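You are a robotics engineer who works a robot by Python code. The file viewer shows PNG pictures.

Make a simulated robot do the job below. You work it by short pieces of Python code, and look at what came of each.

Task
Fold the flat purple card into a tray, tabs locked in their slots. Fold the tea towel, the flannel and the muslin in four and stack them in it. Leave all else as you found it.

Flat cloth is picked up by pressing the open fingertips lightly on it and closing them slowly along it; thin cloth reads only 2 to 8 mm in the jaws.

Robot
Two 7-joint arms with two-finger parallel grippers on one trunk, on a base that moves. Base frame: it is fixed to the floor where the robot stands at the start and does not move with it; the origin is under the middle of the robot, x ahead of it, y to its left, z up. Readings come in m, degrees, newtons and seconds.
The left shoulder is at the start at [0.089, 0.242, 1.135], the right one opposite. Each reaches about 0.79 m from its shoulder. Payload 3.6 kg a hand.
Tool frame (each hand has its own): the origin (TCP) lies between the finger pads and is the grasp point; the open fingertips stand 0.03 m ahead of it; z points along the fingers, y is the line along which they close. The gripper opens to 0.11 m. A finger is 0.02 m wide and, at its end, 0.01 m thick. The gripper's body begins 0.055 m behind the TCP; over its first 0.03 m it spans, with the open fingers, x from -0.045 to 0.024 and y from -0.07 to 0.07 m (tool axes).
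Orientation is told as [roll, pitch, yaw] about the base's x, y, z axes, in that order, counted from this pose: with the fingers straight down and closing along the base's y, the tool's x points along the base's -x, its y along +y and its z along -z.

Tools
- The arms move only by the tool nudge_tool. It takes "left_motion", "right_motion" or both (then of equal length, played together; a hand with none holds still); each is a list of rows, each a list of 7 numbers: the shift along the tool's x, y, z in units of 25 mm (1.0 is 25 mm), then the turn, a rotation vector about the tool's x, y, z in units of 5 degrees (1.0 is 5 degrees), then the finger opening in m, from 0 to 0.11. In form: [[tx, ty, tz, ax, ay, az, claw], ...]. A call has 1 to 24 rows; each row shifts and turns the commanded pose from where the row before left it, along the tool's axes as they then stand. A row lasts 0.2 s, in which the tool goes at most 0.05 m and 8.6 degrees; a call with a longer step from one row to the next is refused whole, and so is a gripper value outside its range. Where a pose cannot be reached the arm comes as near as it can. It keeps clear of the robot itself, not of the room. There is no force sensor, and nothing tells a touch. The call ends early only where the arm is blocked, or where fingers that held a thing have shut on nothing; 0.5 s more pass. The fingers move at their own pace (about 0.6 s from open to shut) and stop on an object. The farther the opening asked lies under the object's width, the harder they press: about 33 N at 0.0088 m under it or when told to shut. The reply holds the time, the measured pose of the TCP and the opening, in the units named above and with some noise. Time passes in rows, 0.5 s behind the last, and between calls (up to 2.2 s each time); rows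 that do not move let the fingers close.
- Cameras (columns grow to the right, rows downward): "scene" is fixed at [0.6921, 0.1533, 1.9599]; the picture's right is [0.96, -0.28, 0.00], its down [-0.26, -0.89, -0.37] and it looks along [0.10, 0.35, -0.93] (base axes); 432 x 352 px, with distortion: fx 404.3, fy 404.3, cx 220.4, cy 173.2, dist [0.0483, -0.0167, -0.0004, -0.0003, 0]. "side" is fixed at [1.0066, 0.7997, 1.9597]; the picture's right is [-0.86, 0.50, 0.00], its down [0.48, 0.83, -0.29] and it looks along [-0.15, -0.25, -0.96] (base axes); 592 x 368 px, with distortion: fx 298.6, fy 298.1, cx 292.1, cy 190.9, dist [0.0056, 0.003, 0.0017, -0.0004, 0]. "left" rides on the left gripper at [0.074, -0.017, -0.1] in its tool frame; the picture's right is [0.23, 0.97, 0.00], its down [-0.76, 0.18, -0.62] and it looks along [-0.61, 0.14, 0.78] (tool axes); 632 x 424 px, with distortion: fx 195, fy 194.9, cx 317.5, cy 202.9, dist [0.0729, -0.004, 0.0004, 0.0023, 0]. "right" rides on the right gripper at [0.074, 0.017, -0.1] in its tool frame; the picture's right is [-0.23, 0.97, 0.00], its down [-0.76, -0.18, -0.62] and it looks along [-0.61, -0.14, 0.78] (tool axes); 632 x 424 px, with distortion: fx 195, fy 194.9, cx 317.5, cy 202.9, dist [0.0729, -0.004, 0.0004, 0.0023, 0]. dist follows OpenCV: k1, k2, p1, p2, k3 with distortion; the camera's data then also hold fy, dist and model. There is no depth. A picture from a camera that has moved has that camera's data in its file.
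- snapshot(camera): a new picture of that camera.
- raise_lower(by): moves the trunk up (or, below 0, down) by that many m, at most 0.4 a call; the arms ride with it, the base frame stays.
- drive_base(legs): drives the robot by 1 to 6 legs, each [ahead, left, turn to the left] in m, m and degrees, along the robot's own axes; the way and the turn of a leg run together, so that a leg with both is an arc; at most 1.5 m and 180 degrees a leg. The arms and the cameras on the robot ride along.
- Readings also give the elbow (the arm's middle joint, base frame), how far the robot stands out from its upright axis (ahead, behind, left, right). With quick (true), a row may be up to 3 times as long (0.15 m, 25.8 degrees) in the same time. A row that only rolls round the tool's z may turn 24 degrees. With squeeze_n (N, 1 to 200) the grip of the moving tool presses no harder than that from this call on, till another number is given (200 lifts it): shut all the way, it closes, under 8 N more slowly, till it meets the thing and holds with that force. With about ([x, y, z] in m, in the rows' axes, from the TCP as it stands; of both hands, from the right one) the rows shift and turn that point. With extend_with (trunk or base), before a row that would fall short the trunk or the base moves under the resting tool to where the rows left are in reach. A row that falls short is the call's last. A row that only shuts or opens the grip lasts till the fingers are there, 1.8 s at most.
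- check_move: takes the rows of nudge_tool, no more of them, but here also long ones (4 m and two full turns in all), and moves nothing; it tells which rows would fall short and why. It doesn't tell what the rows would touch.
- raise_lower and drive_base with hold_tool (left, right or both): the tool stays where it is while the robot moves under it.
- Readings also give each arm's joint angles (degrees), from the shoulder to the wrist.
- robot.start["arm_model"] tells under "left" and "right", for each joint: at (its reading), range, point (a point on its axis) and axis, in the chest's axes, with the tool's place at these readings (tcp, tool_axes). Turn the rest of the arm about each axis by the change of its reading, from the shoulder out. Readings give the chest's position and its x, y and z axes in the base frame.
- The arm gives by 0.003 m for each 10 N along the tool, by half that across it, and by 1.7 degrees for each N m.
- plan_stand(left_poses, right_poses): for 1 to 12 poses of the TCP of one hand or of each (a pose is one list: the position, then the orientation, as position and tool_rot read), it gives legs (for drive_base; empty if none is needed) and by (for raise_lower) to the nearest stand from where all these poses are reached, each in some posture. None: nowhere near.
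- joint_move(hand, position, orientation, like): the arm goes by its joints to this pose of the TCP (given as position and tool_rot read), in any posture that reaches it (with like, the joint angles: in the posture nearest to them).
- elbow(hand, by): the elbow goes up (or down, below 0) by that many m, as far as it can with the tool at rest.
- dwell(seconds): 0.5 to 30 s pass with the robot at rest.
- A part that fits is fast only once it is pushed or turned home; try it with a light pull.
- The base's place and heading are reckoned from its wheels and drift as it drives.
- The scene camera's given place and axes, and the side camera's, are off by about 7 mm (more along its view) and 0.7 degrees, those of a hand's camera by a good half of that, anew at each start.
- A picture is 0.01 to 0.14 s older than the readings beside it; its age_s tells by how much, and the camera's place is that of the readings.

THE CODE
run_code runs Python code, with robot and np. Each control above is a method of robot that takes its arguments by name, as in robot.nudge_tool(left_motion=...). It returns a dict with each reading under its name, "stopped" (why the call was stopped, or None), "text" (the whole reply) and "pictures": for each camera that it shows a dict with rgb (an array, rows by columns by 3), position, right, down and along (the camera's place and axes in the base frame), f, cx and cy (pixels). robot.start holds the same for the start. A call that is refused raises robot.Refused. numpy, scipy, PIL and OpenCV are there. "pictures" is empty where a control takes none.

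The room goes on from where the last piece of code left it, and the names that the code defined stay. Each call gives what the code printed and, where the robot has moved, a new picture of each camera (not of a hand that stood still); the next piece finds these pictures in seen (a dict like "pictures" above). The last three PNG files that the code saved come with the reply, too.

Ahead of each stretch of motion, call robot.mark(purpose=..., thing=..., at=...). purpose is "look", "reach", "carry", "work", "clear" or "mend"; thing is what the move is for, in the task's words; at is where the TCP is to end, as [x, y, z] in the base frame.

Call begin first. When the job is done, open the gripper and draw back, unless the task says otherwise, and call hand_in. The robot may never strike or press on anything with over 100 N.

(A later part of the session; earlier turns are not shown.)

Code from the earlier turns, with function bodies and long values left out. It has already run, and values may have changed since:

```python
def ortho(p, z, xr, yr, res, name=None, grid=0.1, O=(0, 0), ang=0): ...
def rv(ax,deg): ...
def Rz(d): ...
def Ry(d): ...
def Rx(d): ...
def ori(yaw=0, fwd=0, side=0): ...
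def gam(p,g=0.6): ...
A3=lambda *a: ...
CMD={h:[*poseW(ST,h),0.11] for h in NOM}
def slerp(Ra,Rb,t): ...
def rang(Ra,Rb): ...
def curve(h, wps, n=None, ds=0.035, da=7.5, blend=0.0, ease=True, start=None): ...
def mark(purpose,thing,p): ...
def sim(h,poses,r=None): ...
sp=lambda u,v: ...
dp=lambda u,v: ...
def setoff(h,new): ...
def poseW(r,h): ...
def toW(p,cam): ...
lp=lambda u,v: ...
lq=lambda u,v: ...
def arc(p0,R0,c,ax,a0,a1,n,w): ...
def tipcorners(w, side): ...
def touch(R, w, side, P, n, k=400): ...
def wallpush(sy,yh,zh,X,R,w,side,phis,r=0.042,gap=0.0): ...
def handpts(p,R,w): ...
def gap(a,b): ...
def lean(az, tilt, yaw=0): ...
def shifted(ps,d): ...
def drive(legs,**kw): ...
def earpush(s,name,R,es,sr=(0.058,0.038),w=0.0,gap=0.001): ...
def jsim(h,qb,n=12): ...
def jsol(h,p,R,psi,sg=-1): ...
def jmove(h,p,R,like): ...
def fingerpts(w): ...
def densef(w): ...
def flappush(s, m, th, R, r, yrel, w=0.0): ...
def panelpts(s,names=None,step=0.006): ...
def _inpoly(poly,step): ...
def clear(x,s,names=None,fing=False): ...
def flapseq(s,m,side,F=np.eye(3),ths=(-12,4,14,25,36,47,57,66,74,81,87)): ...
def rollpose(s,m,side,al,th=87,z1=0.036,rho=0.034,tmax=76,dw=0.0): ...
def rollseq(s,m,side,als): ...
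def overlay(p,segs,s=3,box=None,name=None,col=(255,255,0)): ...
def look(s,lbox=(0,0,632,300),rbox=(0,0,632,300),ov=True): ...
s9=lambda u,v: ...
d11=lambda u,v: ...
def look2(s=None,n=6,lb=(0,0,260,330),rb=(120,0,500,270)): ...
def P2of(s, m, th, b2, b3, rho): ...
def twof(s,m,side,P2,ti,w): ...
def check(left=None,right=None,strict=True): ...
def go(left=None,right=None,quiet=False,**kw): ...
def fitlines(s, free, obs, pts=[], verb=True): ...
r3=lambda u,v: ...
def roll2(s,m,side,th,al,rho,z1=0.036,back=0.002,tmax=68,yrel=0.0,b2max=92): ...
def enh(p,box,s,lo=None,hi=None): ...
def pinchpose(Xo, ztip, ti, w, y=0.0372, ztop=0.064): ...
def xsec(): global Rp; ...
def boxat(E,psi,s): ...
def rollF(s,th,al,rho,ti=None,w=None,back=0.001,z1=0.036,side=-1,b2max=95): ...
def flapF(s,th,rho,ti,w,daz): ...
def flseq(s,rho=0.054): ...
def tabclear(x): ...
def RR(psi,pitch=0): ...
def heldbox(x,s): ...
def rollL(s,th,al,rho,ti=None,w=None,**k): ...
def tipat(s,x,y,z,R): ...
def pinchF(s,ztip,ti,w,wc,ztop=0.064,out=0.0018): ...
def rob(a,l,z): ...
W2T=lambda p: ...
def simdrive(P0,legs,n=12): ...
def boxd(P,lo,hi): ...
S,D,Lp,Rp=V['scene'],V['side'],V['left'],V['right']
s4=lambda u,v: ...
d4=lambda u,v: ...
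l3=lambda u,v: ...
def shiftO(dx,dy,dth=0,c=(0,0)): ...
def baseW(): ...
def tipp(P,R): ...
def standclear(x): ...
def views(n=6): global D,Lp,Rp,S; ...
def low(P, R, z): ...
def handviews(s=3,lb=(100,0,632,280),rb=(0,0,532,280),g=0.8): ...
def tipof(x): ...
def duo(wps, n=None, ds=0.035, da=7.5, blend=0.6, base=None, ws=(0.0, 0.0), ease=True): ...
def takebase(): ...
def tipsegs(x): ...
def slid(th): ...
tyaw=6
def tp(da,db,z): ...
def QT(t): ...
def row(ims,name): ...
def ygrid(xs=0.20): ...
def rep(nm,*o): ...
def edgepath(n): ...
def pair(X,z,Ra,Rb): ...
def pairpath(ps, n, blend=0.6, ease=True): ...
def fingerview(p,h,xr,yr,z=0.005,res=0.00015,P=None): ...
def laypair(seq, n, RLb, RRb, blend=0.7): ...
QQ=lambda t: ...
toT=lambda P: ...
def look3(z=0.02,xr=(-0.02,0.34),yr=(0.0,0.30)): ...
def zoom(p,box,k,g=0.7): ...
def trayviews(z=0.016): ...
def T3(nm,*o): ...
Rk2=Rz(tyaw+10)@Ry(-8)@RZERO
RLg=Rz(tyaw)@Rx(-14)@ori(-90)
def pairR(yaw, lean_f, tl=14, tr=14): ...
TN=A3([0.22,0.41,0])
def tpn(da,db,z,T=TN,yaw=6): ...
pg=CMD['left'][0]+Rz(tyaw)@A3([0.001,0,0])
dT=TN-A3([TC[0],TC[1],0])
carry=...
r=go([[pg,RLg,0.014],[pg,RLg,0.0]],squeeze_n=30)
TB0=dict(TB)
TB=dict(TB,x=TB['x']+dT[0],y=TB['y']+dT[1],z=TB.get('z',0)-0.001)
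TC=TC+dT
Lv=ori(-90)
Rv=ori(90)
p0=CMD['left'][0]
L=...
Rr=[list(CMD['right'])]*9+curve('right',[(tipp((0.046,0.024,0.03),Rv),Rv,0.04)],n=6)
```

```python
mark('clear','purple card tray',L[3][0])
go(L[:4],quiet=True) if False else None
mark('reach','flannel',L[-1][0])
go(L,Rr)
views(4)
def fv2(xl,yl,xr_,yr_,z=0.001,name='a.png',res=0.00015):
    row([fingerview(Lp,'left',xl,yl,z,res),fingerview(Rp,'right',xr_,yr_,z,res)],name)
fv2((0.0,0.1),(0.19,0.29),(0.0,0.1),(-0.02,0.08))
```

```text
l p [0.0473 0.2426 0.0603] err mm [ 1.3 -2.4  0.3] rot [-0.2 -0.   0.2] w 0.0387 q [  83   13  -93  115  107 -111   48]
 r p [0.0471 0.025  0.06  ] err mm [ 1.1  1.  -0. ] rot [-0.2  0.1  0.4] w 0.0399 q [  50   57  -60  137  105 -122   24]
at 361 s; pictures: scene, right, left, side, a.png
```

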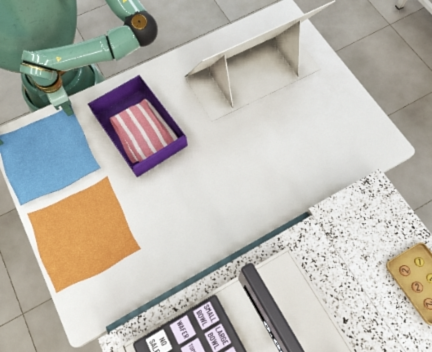

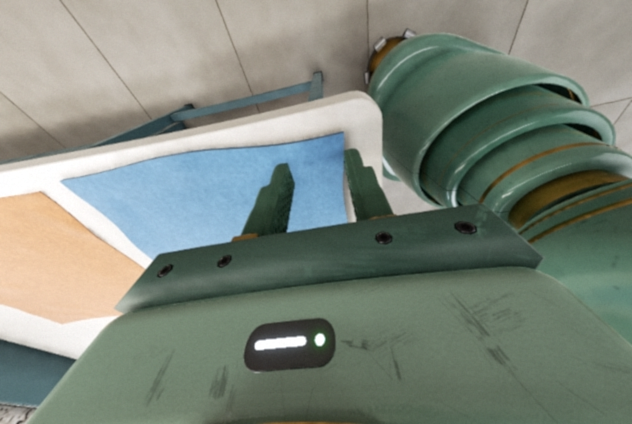

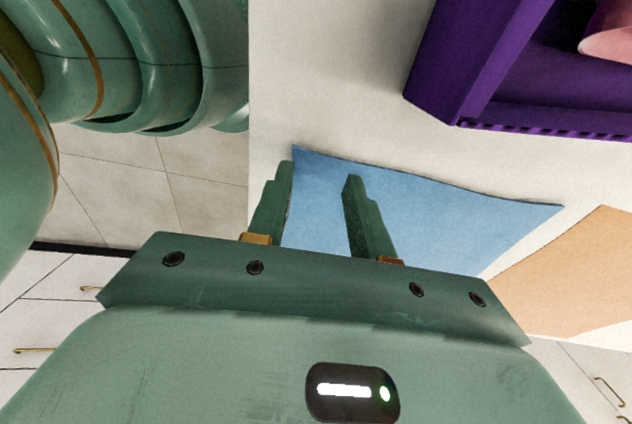

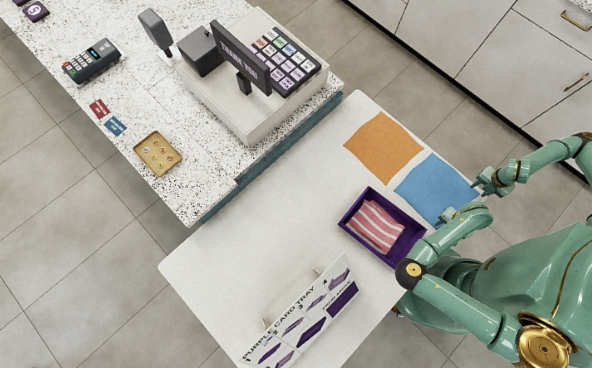

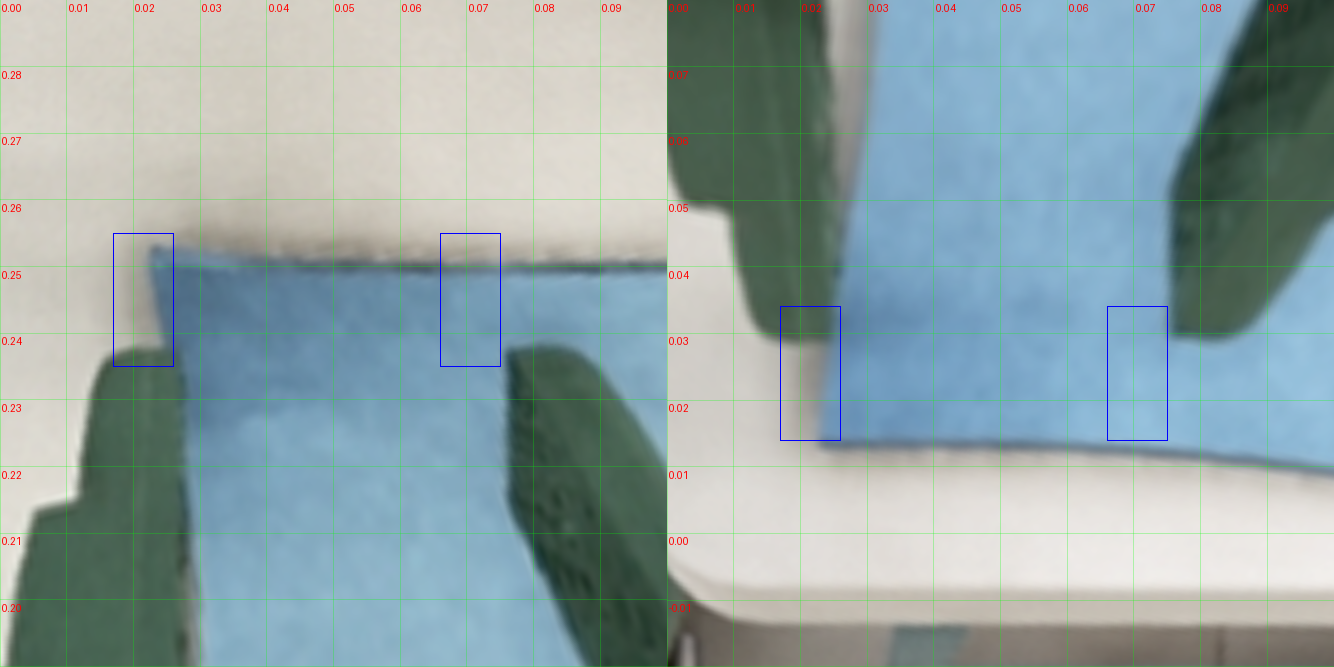

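```python
Lt=Ry(-2.5)@Lv;Rt=Ry(-2.5)@Rv
pl=low((0.0383,0.2414,0),Lt,0.004);pr=low((0.0383,0.025,0),Rt,0.003)
L=curve('left',[(pl+A3([0,0,0.007]),Lt,0.04)],n=2,ease=False)+[[pl+A3([0,0,0.002]),Lt,0.04],[pl,Lt,0.04]]
Rr=curve('right',[(pr+A3([0,0,0.007]),Rt,0.04)],n=2,ease=False)+[[pr+A3([0,0,0.002]),Rt,0.04],[pr,Rt,0.04]]
mark('reach','flannel',pl)
go(L,Rr)
views(4)
fv2((0.0,0.1),(0.19,0.29),(0.0,0.1),(-0.02,0.08))
```

```text
l p [0.0385 0.2396 0.0362] err mm [ 1.5 -1.8  1.9] rot [-0.3 -0.2  0. ] w 0.0390 q [  80   12  -96  116  100 -110   49]
 r p [0.0389 0.026  0.0344] err mm [1.9 1.  1.1] rot [-0.3 -0.2  0.3] w 0.0402 q [  44   57  -60  138   94 -118   22]
at 362 s; pictures: scene, right, left, side, a.png
```

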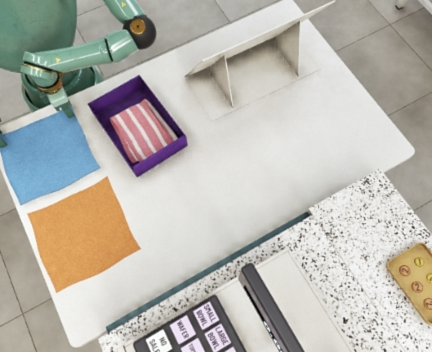

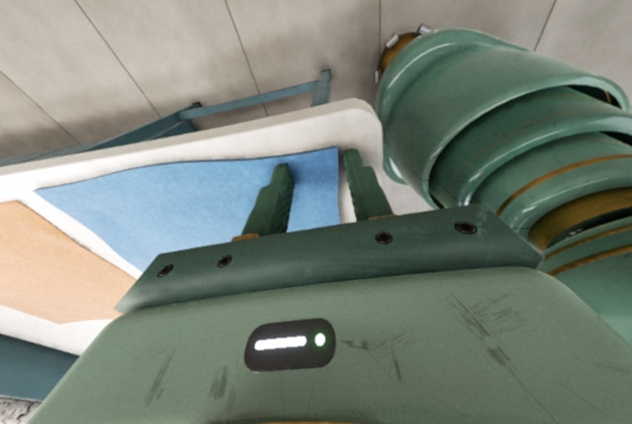

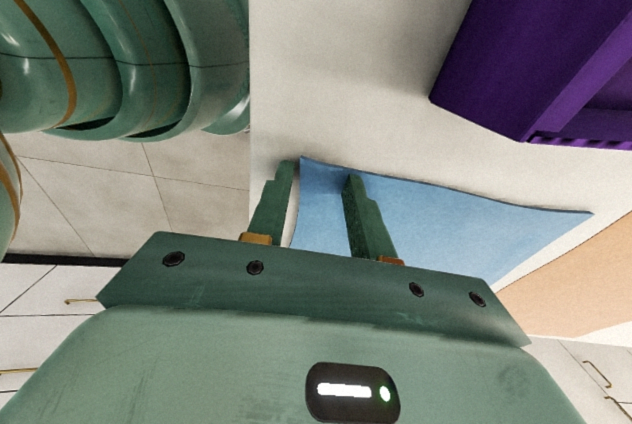

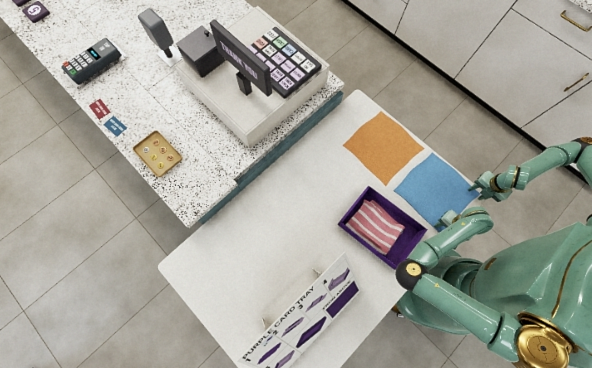

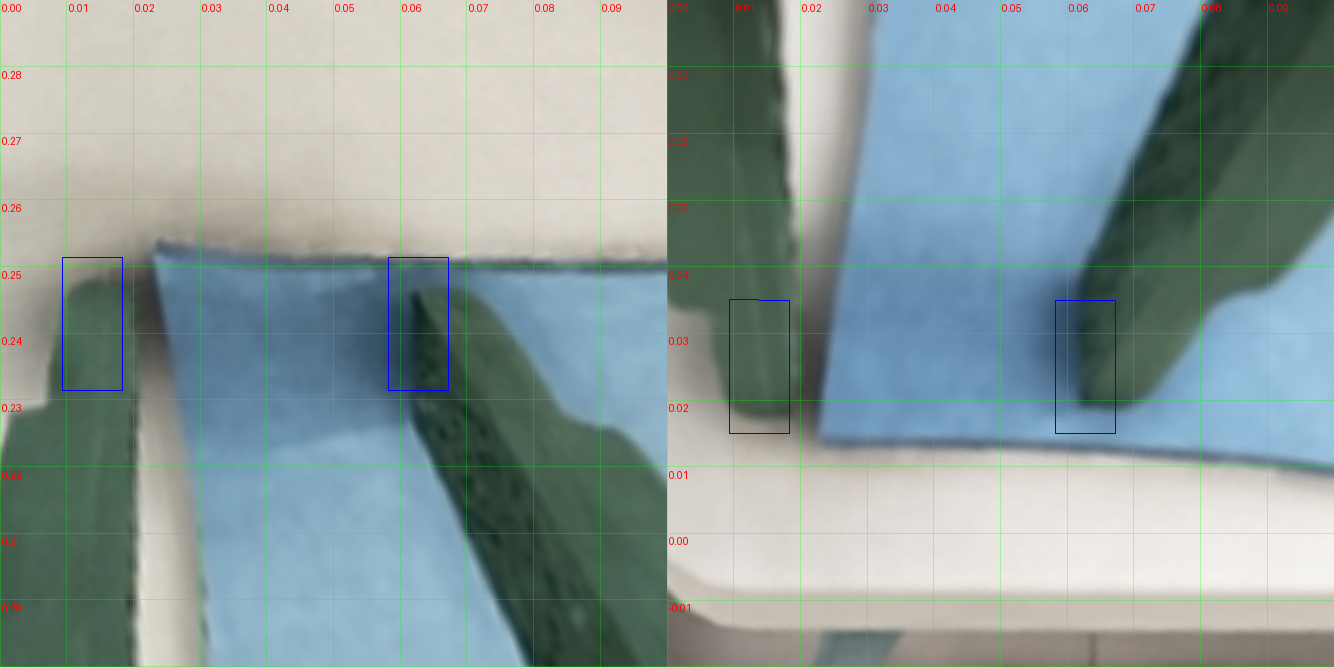

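```python
def scoop(h,inward,ws,tilts,start=None,dz=0):
    # close with the inner fingertip at rest; 'inward' is the horizontal unit vector from the edge into the cloth; tilts: extra turn (deg) that lowers the outer finger
    p,R,w=start or CMD[h];inward=A3(inward);s=np.sign(R[:,1]@inward)
    off=lambda w:A3([0,s*(w/2+0.002),0.03]);Pin=p+R@off(w)+A3([0,0,dz]);ax=np.cross(inward,[0,0,1.])
    out=[]
    for w_,t in zip(ws,tilts):
        R_=rv(ax,t)@R if t else R
        out.append([Pin-R_@off(max(w_,0.003)),R_,w_])
    return out
ws=[0.036,0.031,0.026,0.021];ts=[1,1.5,2.2,3]
L=scoop('left',(1,0,0),ws,ts);Rr=scoop('right',(1,0,0),ws,ts,dz=-0.0004)
for x in (L[-1],Rr[-1]): print([ (x[0]+x[1]@A3([0,s*(x[2]/2+0.002),0.03])).round(4) for s in(-1,1)])
mark('reach','flannel',L[-1][0])
go(L,Rr,squeeze_n=30)
views(4)
row([zoom(Lp,(250,120,400,250),6,0.8),zoom(Rp,(240,110,390,240),6,0.8)],'a.png')
```

```text
[array([0.0354, 0.2414, 0.0029]), array([0.0603, 0.2414, 0.0053])]
[array([0.0603, 0.025 , 0.0039]), array([0.0354, 0.025 , 0.0015])]
 l p [0.0456 0.2393 0.0361] err mm [ 0.6 -2.1  2.1] rot [-0.3 -0.2  0. ] w 0.0207 q [  80   12  -96  116   98 -110   50]
 r p [0.0447 0.026  0.0345] err mm [-0.2  1.   1.9] rot [0.1 0.2 0.3] w 0.0210 q [  43   57  -60  138   90 -117   20]
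at 363 s; pictures: scene, right, left, side, a.png
```

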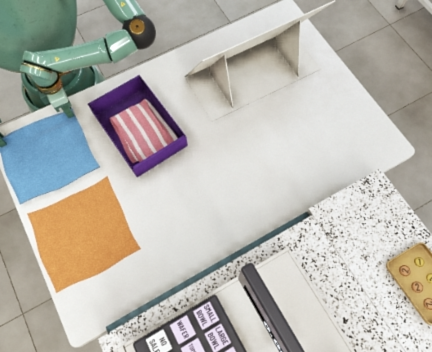

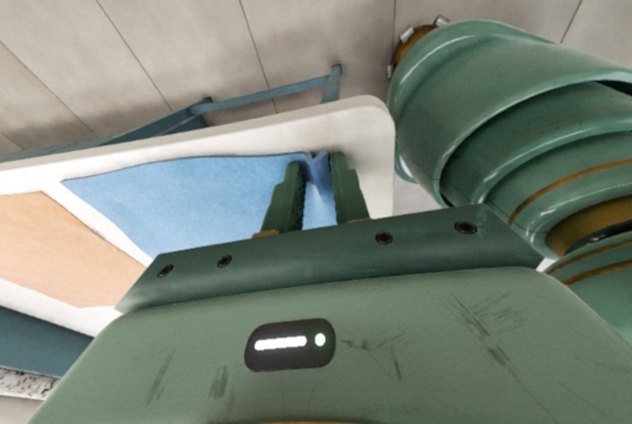

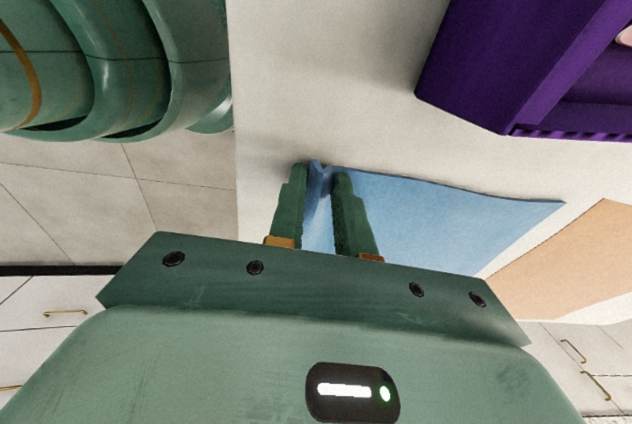

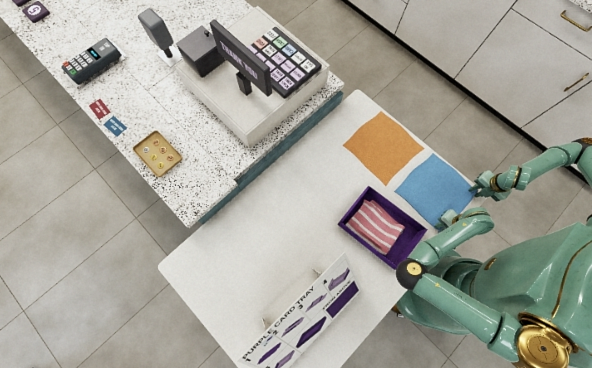

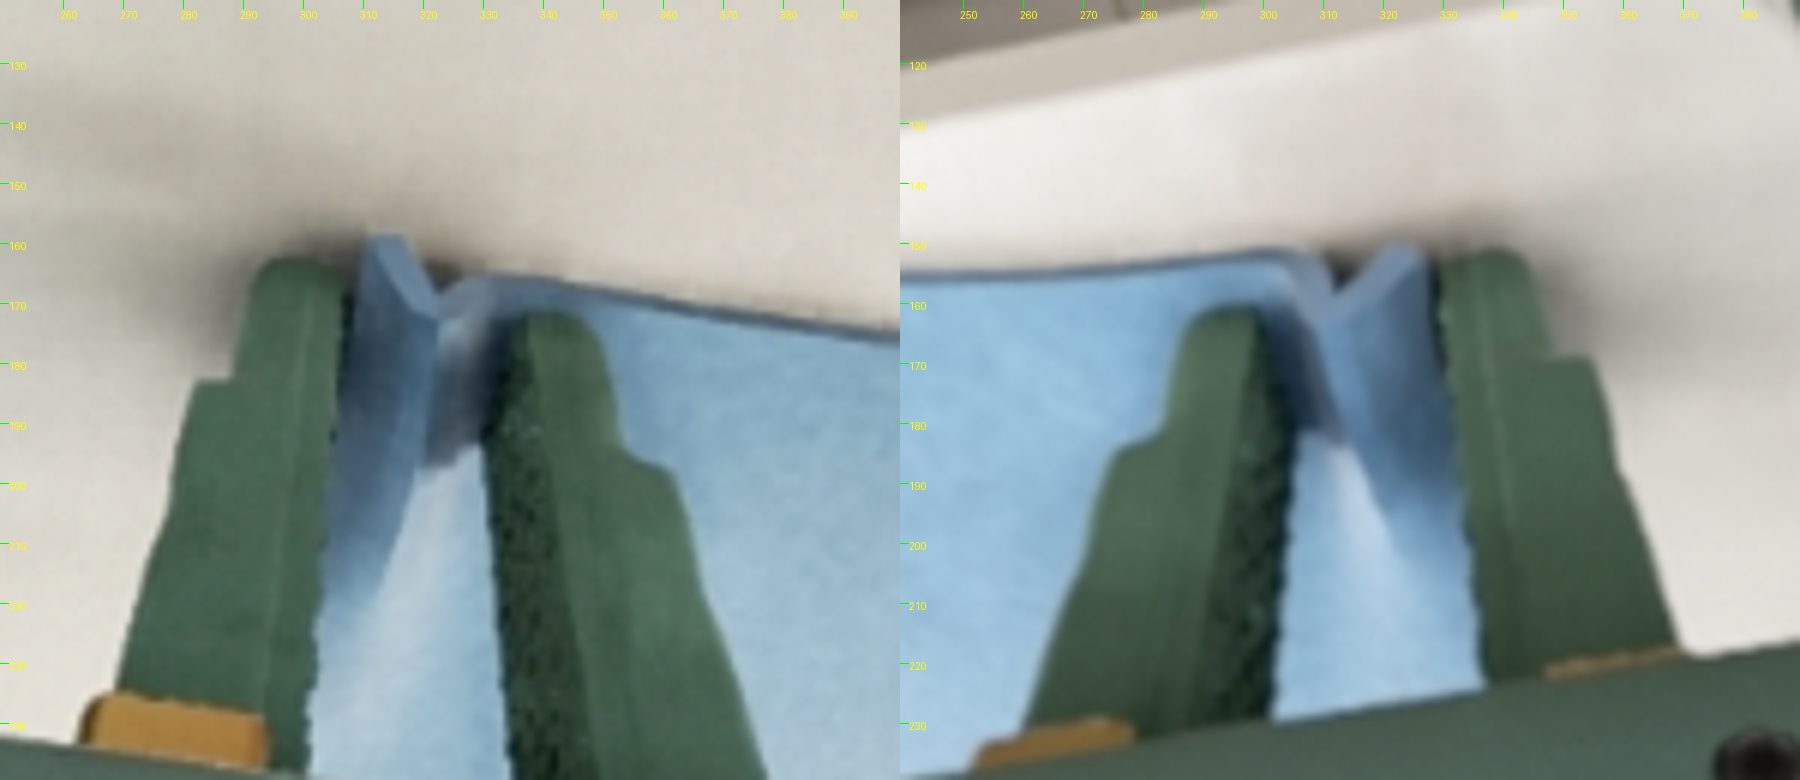

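```python
ws=[0.016,0.012,0.006,0.0,0.0];ts=[0,0,0,0,0]
L=scoop('left',(1,0,0),ws,ts,dz=0.0005);Rr=scoop('right',(1,0,0),ws,ts,dz=0.0005)
go(L,Rr,squeeze_n=30)
views(4)
row([zoom(Lp,(250,120,400,250),6,0.8),zoom(Rp,(240,110,390,240),6,0.8)],'a.png')
print(tipof(CMD['left']),tipof(CMD['right']))
```

```text
l p [0.0548 0.2396 0.0367] err mm [ 0.9 -1.8  1.4] rot [-0.1  0.2 -0.1] w 0.0063 q [  80   12  -96  114   98 -110   48]
 r p [0.0545 0.0262 0.0349] err mm [0.6 1.2 1. ] rot [-0.1 -0.3  0.4] w 0.0072 q [  44   56  -59  137   90 -117   19]
[0.0568 0.2414 0.0055] [0.0568 0.025  0.0041]
at 364 s; pictures: scene, right, left, side, a.png
```

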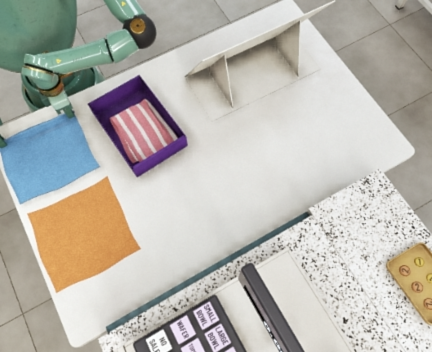

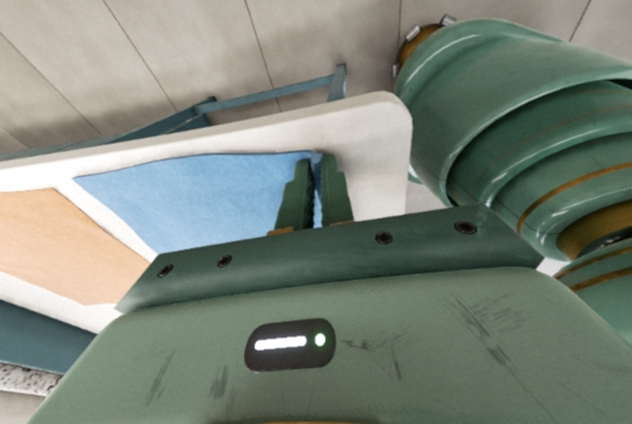

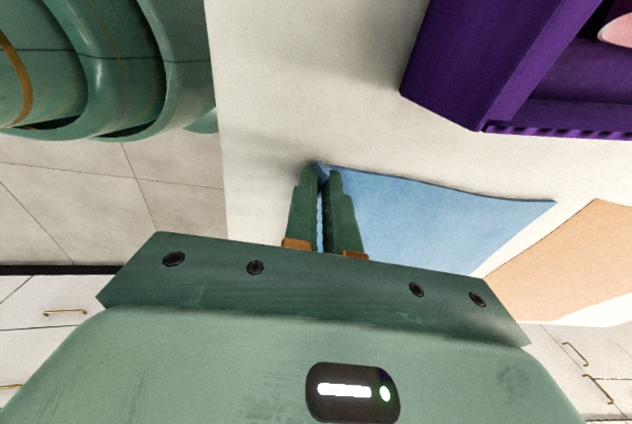

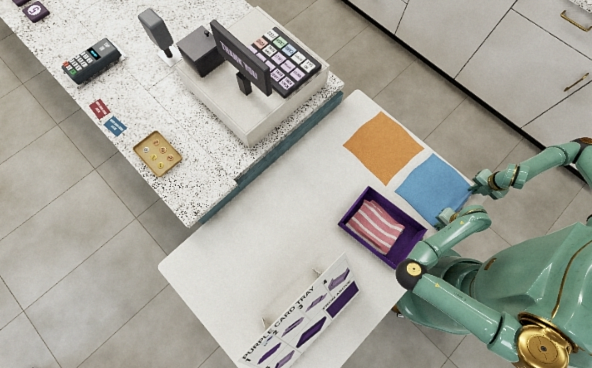

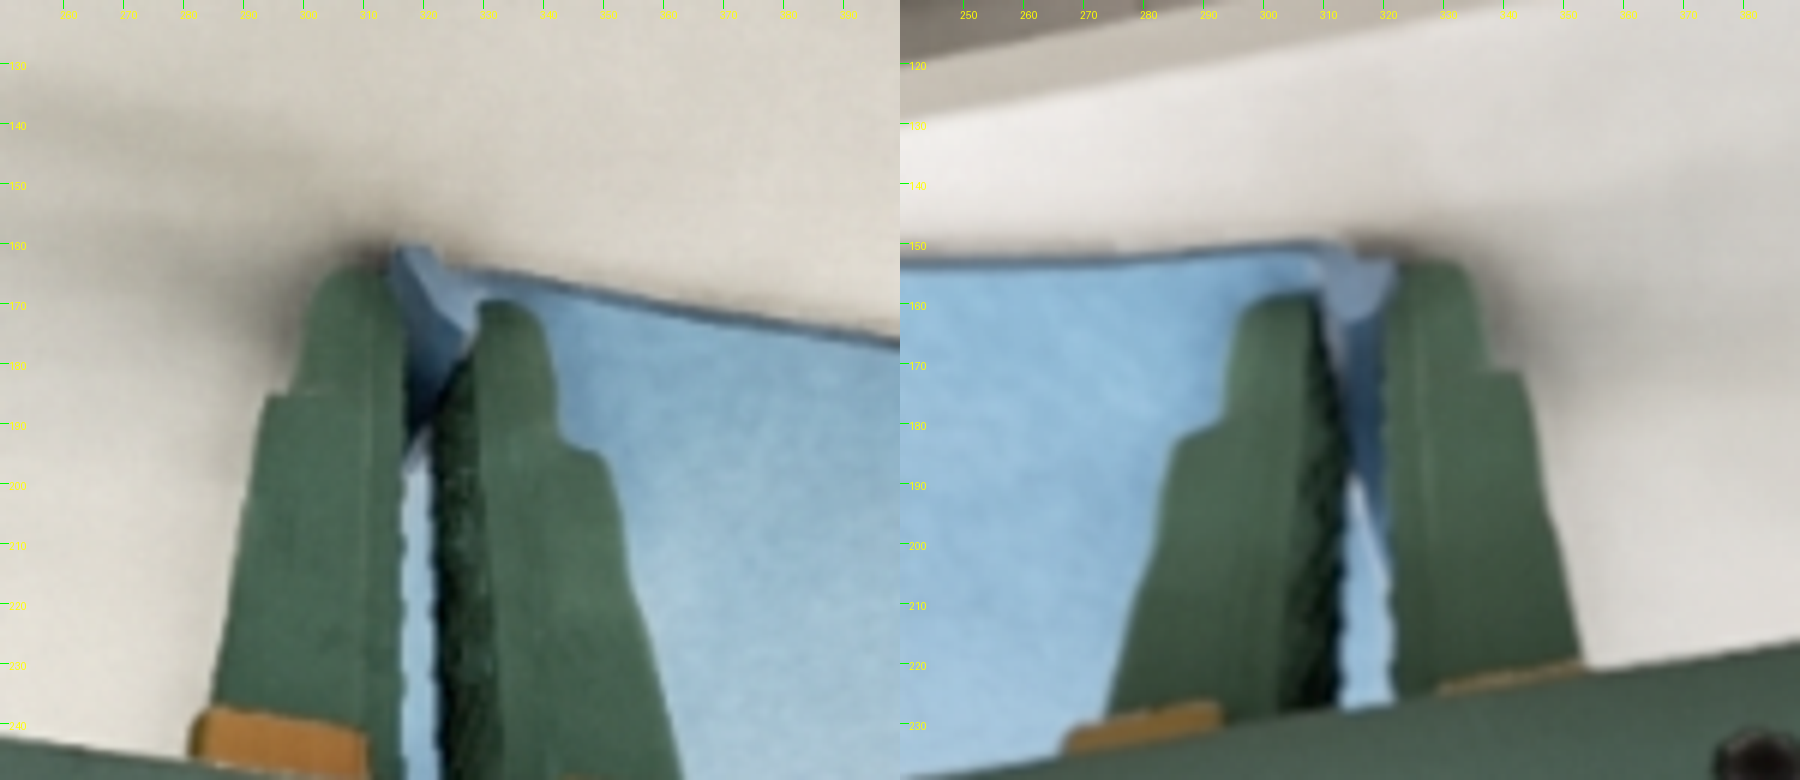

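```python
def foldpath(pts,n,RLb,RRb,blend=0.7):
    # pts: (dx, dy, z, pitch) from the present tips, z absolute above the present tip height
    l0,r0=tipof(CMD['left']),tipof(CMD['right'])
    seq=[(l0+A3([a,b,c]),r0+A3([a,b,c]),Ry(-t)) for a,b,c,t in pts]
    return laypair(seq,n,RLb,RRb,blend)
L,Rr=foldpath([(0.008,0,0.035,4),(0.04,-0.001,0.078,0),(0.095,-0.003,0.098,-6),(0.145,-0.004,0.07,-10),(0.172,-0.005,0.032,-12)],15,Lv,Rv)
print(tipof(L[-1]),tipof(Rr[-1]),[clear(a,TB,fing=True)[0] for a in L])
check(L,Rr)
mark('work','flannel',L[-1][0])
go(L,Rr)
views(4)
row([ortho(gam(S,0.8),0.005,(0.05,0.35),(-0.02,0.30),0.0005,None,0.05),ortho(gam(D,0.8),0.005,(0.05,0.35),(-0.02,0.30),0.0005,None,0.05)],'a.png')
fv2((0.12,0.31),(0.17,0.29),(0.12,0.31),(-0.02,0.10),0.004,'b.png',0.00022)
```

```text
[0.2288 0.2364 0.0375] [0.2288 0.02   0.0361] [0.052, 0.057, 0.056, 0.054, 0.055, 0.057, 0.062, 0.067, 0.07, 0.068, 0.067, 0.067, 0.069, 0.07, 0.071]
check 15 every row is in reach
 l p [0.2362 0.2346 0.0676] err mm [ 1.2 -1.8  0.8] rot [-0.  -0.3 -0.1] w 0.0042 q [  85   -2  -81   54  121 -117    4]
 r p [0.2368 0.0215 0.0649] err mm [ 1.8  1.5 -0.5] rot [-0.2 -0.3 -0.1] w 0.0042 q [  68   34  -58   82  121 -136    3]
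at 368 s; pictures: scene, right, left, side, a.png, b.png
```

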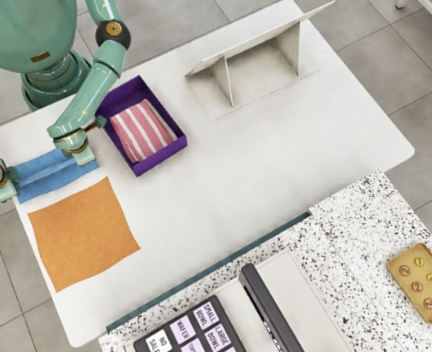

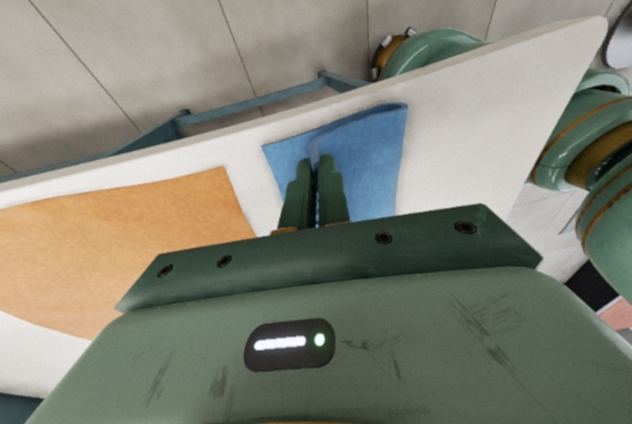

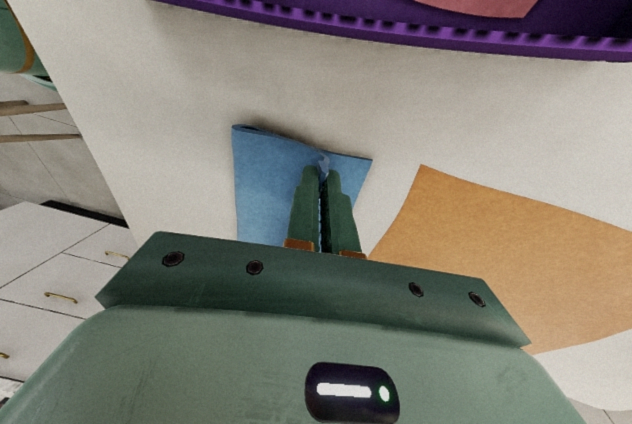

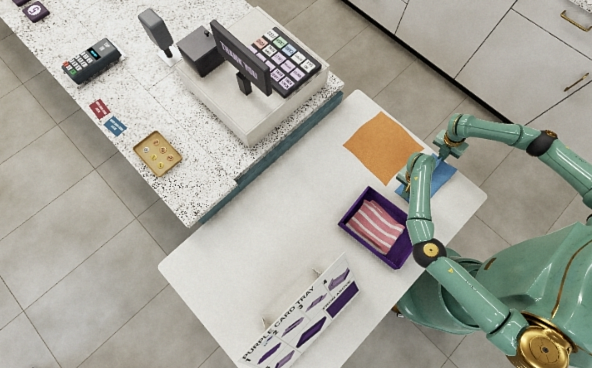

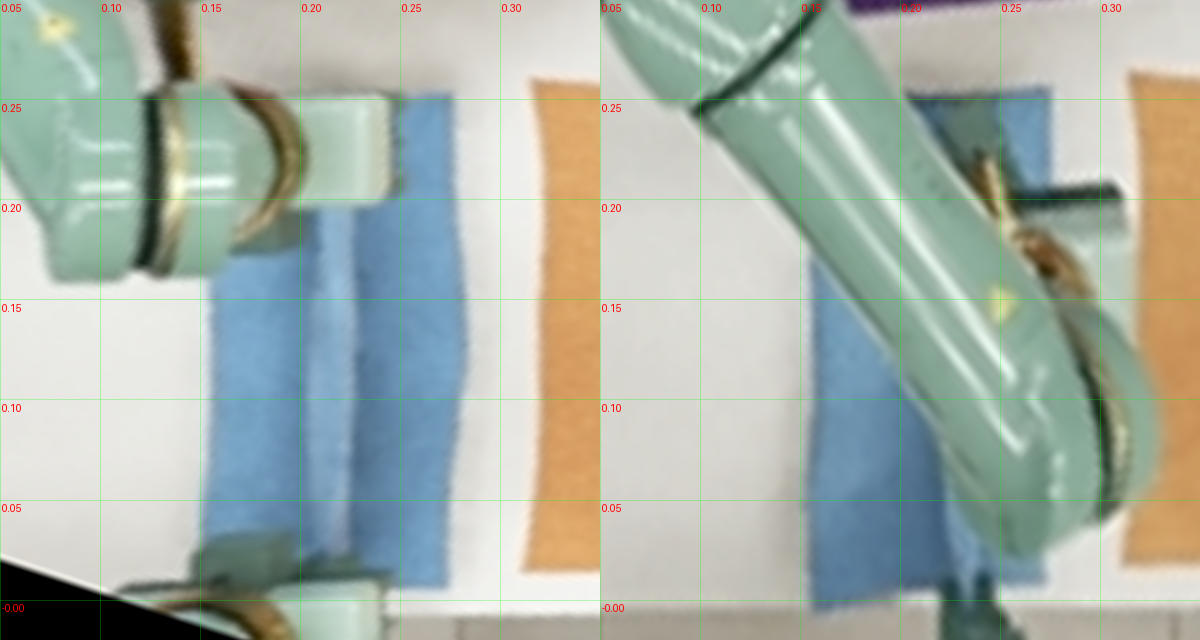

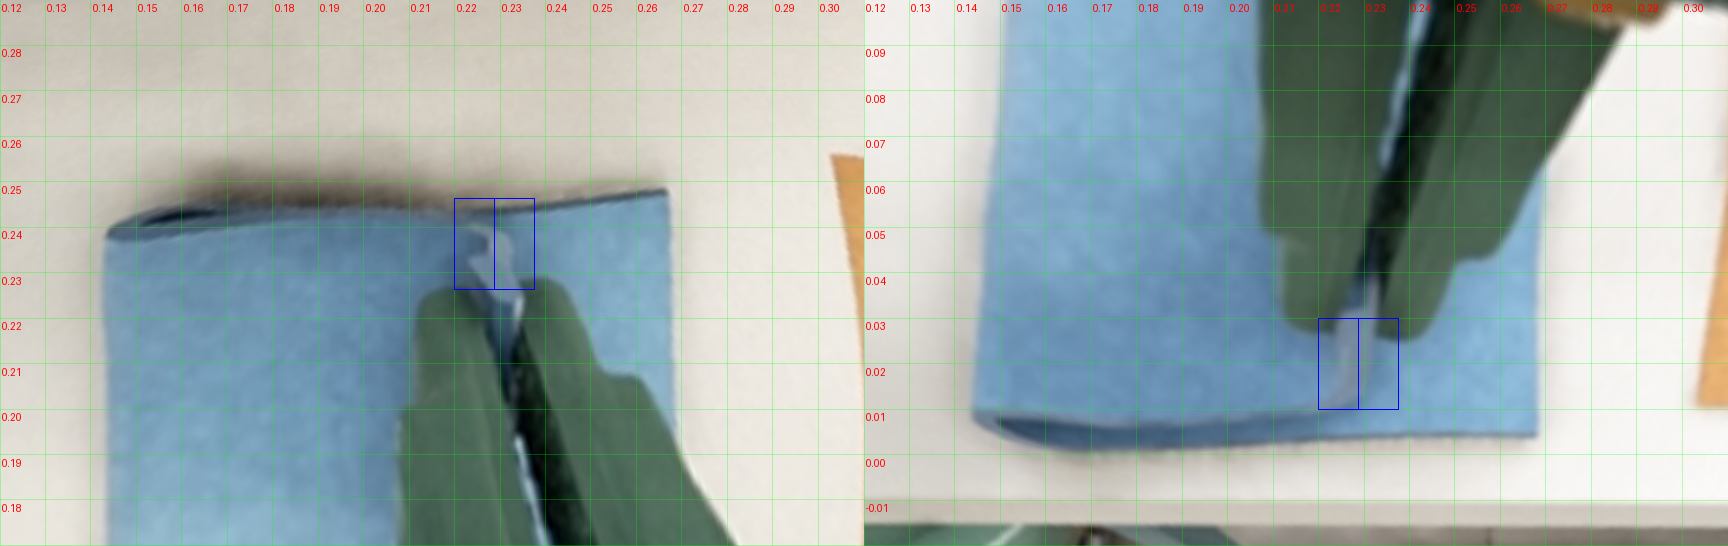

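```python
L,Rr=foldpath([(0.015,0,-0.018,-12)],3,Lv,Rv)
mark('work','flannel',L[-1][0]);go(L,Rr,quiet=True)
def letgo(h,d,w=0.025,n=4):
    p,R,_=CMD[h];return [[p+A3(d)*0.08,R,w*0.6],[p+A3(d)*0.2,R,w]]+curve(h,[(p+A3(d),R,w)],n=n-2,ease=False,start=[p+A3(d)*0.2,R,w])
L=letgo('left',(0.022,0,0.04));Rr=letgo('right',(0.022,0,0.04))
check(L,Rr)
mark('clear','flannel',L[-1][0]);go(L,Rr)
views(4)
row([ortho(gam(S,0.8),0.005,(0.05,0.35),(-0.02,0.30),0.0005,None,0.05),ortho(gam(D,0.8),0.005,(0.05,0.35),(-0.02,0.30),0.0005,None,0.05)],'a.png')
fv2((0.12,0.31),(0.17,0.29),(0.12,0.31),(-0.02,0.10),0.004,'b.png',0.00022)
```

```text
check 4 every row is in reach
 l p [0.2738 0.2352 0.0899] err mm [ 1.7 -1.2  1.1] rot [-0.2  0.  -0.1] w 0.0252 q [  88  -10  -77   33  120 -120   -7]
 r p [0.2744 0.0211 0.0873] err mm [ 2.3  1.1 -0.1] rot [ 0.   0.2 -0.1] w 0.0252 q [  74   29  -58   70  122 -139   -1]
at 370 s; pictures: scene, right, left, side, a.png, b.png
```

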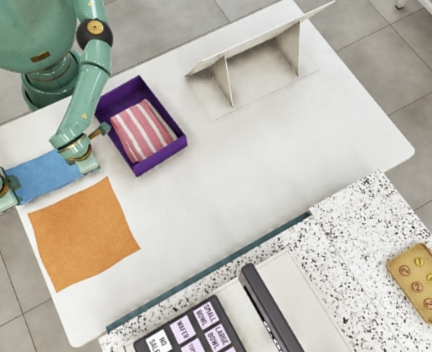

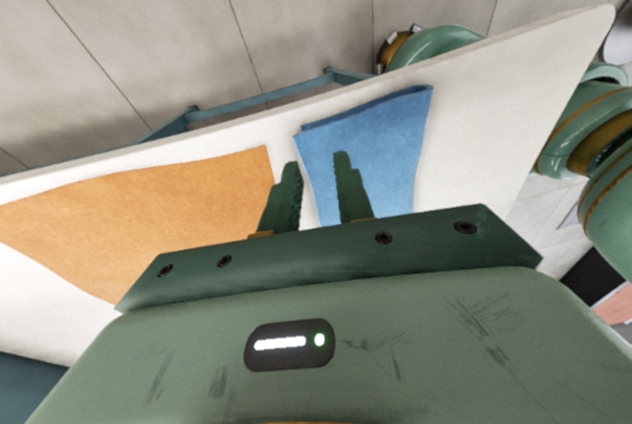

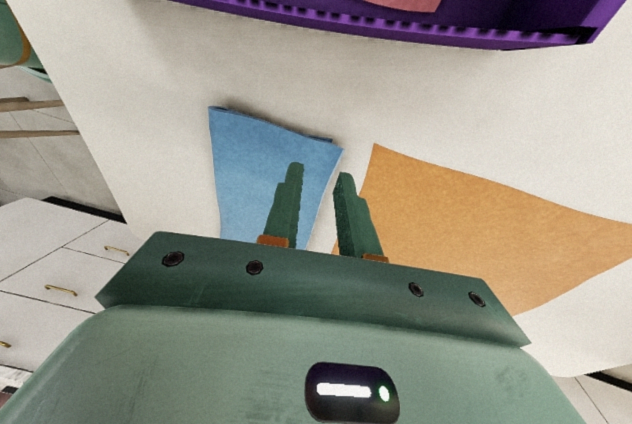

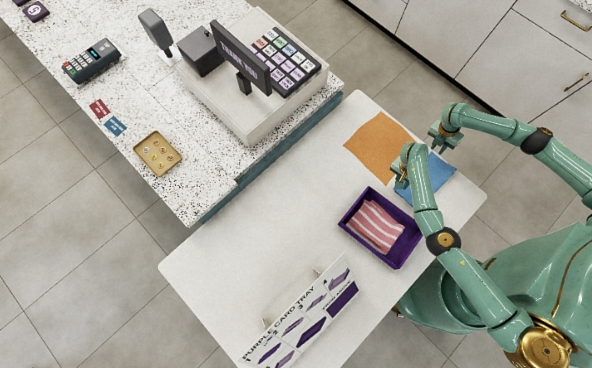

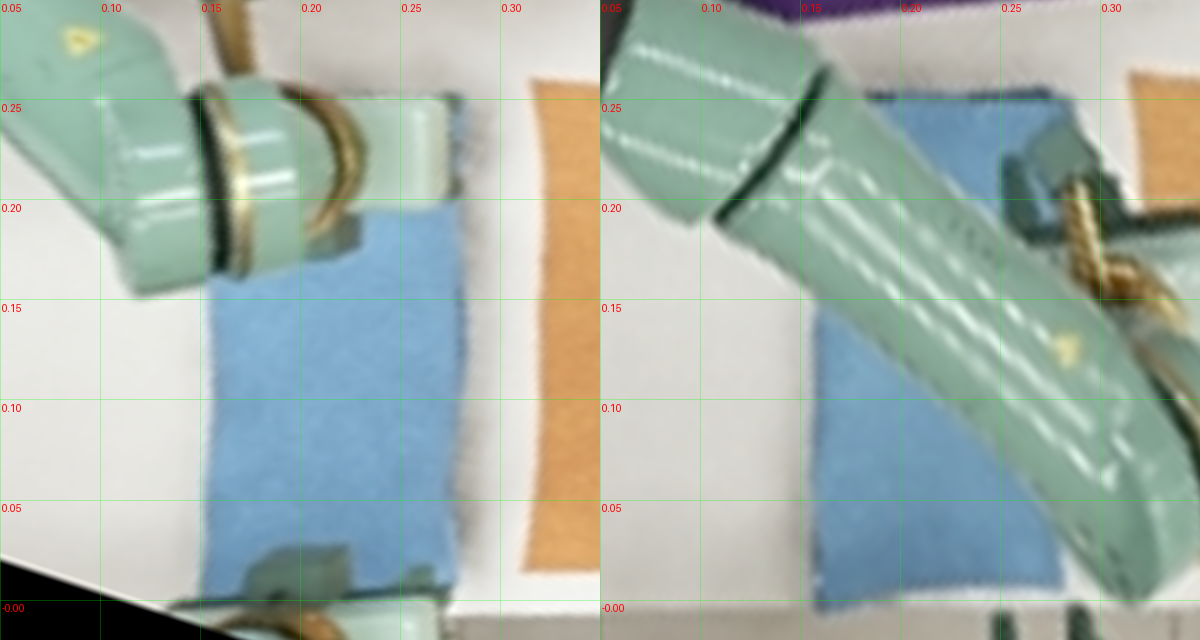

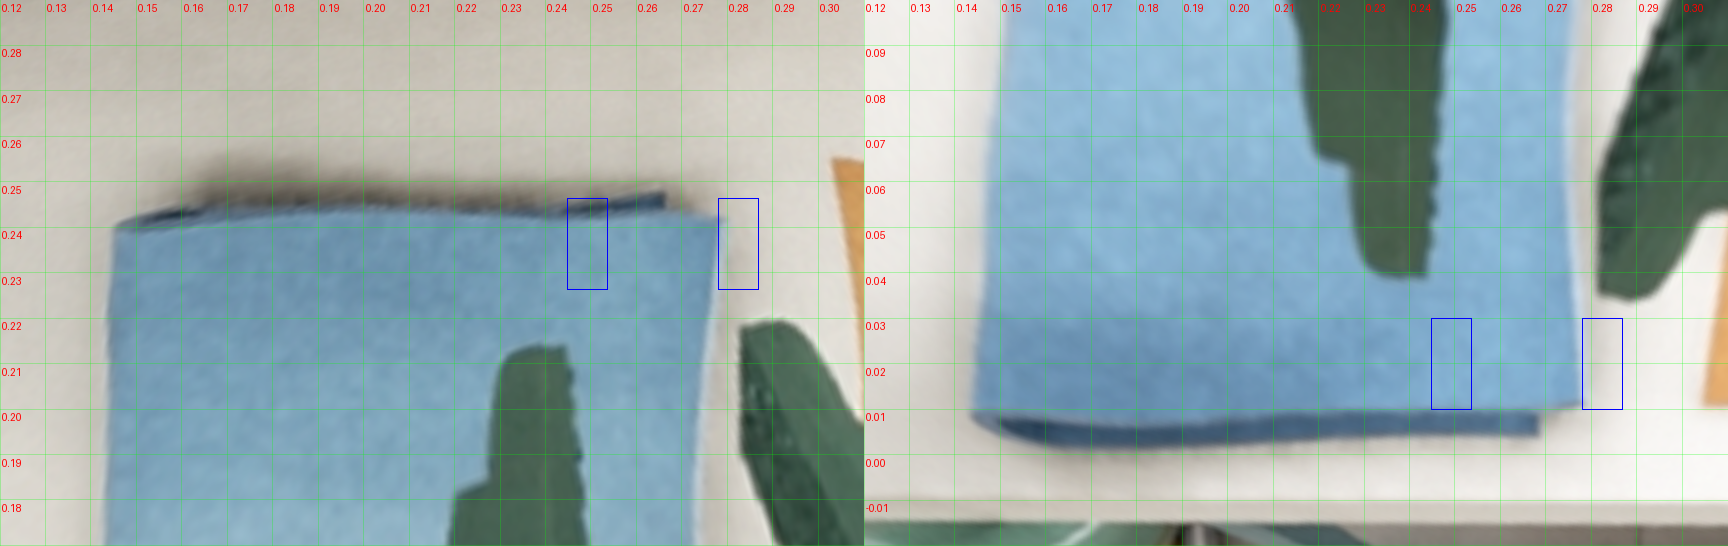

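```python
Ln=Ry(-17)@ori(0);Rfar=Ry(2)@ori(180)
Ln6=Rx(-6)@Ln;Rf6=Rx(-6)@Rfar
L=curve('left',[(tipp((0.159,0.226,0.04),Ln6),Ln6,0.052)],n=13)
mid=slerp(CMD['right'][1],Rf6,0.55)
Rr=curve('right',[(tipp((0.272,0.10,0.06),mid),mid,0.04),(tipp((0.254,0.226,0.04),Rf6),Rf6,0.052)],n=13,blend=0.8)
print([round(float(gap(a,b)),3) for a,b in zip(L,Rr)])
print([round(rang(a[1],b[1]),1) for a,b in zip(L,L[1:])][3],[round(rang(a[1],b[1]),1) for a,b in zip(Rr,Rr[1:])])
print([clear(a,TB,fing=True)[0] for a in L],[clear(a,TB,fing=True)[0] for a in Rr])
a=[low((0.159,0.226,0),Ln6,0.006),Ln6,0.052];b=[low((0.254,0.226,0),Rf6,0.006),Rf6,0.052]
print(clear(a,TB,fing=True),clear(b,TB,fing=True),gap(a,b))
a2=scoop('left',(0,-1,0),[0.02],[5],start=a)[0];b2=scoop('right',(0,-1,0),[0.02],[7],start=b)[0]
print(clear(a2,TB,fing=True),clear(b2,TB,fing=True),gap(a2,b2))
check(L+[a,a2],Rr+[b,b2])
```

```text
[0.121, 0.11, 0.097, 0.086, 0.076, 0.068, 0.06, 0.049, 0.039, 0.037, 0.036, 0.037, 0.04]
7.8 [np.float64(7.5), np.float64(7.5), np.float64(7.5), np.float64(7.5), np.float64(7.5), np.float64(7.5), np.float64(7.5), np.float64(7.5), np.float64(7.5), np.float64(7.5), np.float64(7.5), np.float64(3.7)]
[0.075, 0.074, 0.069, 0.065, 0.06, 0.056, 0.052, 0.048, 0.044, 0.041, 0.039, 0.037, 0.037] [0.264, 0.249, 0.235, 0.222, 0.205, 0.188, 0.171, 0.148, 0.124, 0.102, 0.081, 0.06, 0.048]
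(0.017, 'body', 'wR') (0.032, 'body', 'wR') 0.04087603423790885
(0.025, 'body', 'wR') (0.034, 'body', 'wR') 0.04101315914241622
check 15 every row is in reach
at 370 s; pictures: scene, side
```

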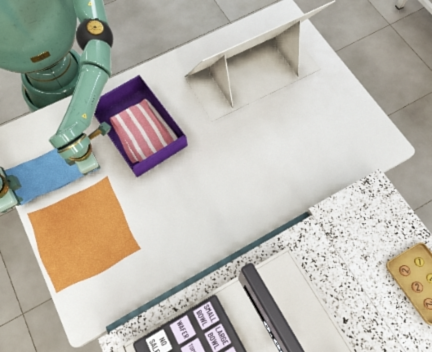

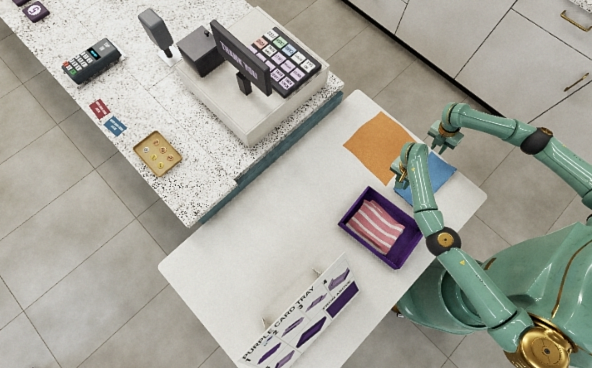

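```python
mark('reach','flannel',Rr[-1][0]);go(L,Rr)
views(4)
fv2((0.12,0.22),(0.18,0.28),(0.2,0.30),(0.18,0.28),0.004,'b.png',0.00013)
```

```text
l p [0.1519 0.2269 0.0693] err mm [ 1.7 -2.1  0.8] rot [-0.  -0.1  0.3] w 0.0513 q [ 87  13 -94 106  88 -98 126]
 r p [0.2564 0.2314 0.0695] err mm [ 1.3  2.2 -0.3] rot [-0.1  0.2 -0.1] w 0.0522 q [  72    0  -60   65  101 -138  -74]
at 373 s; pictures: scene, right, left, side, b.png
```

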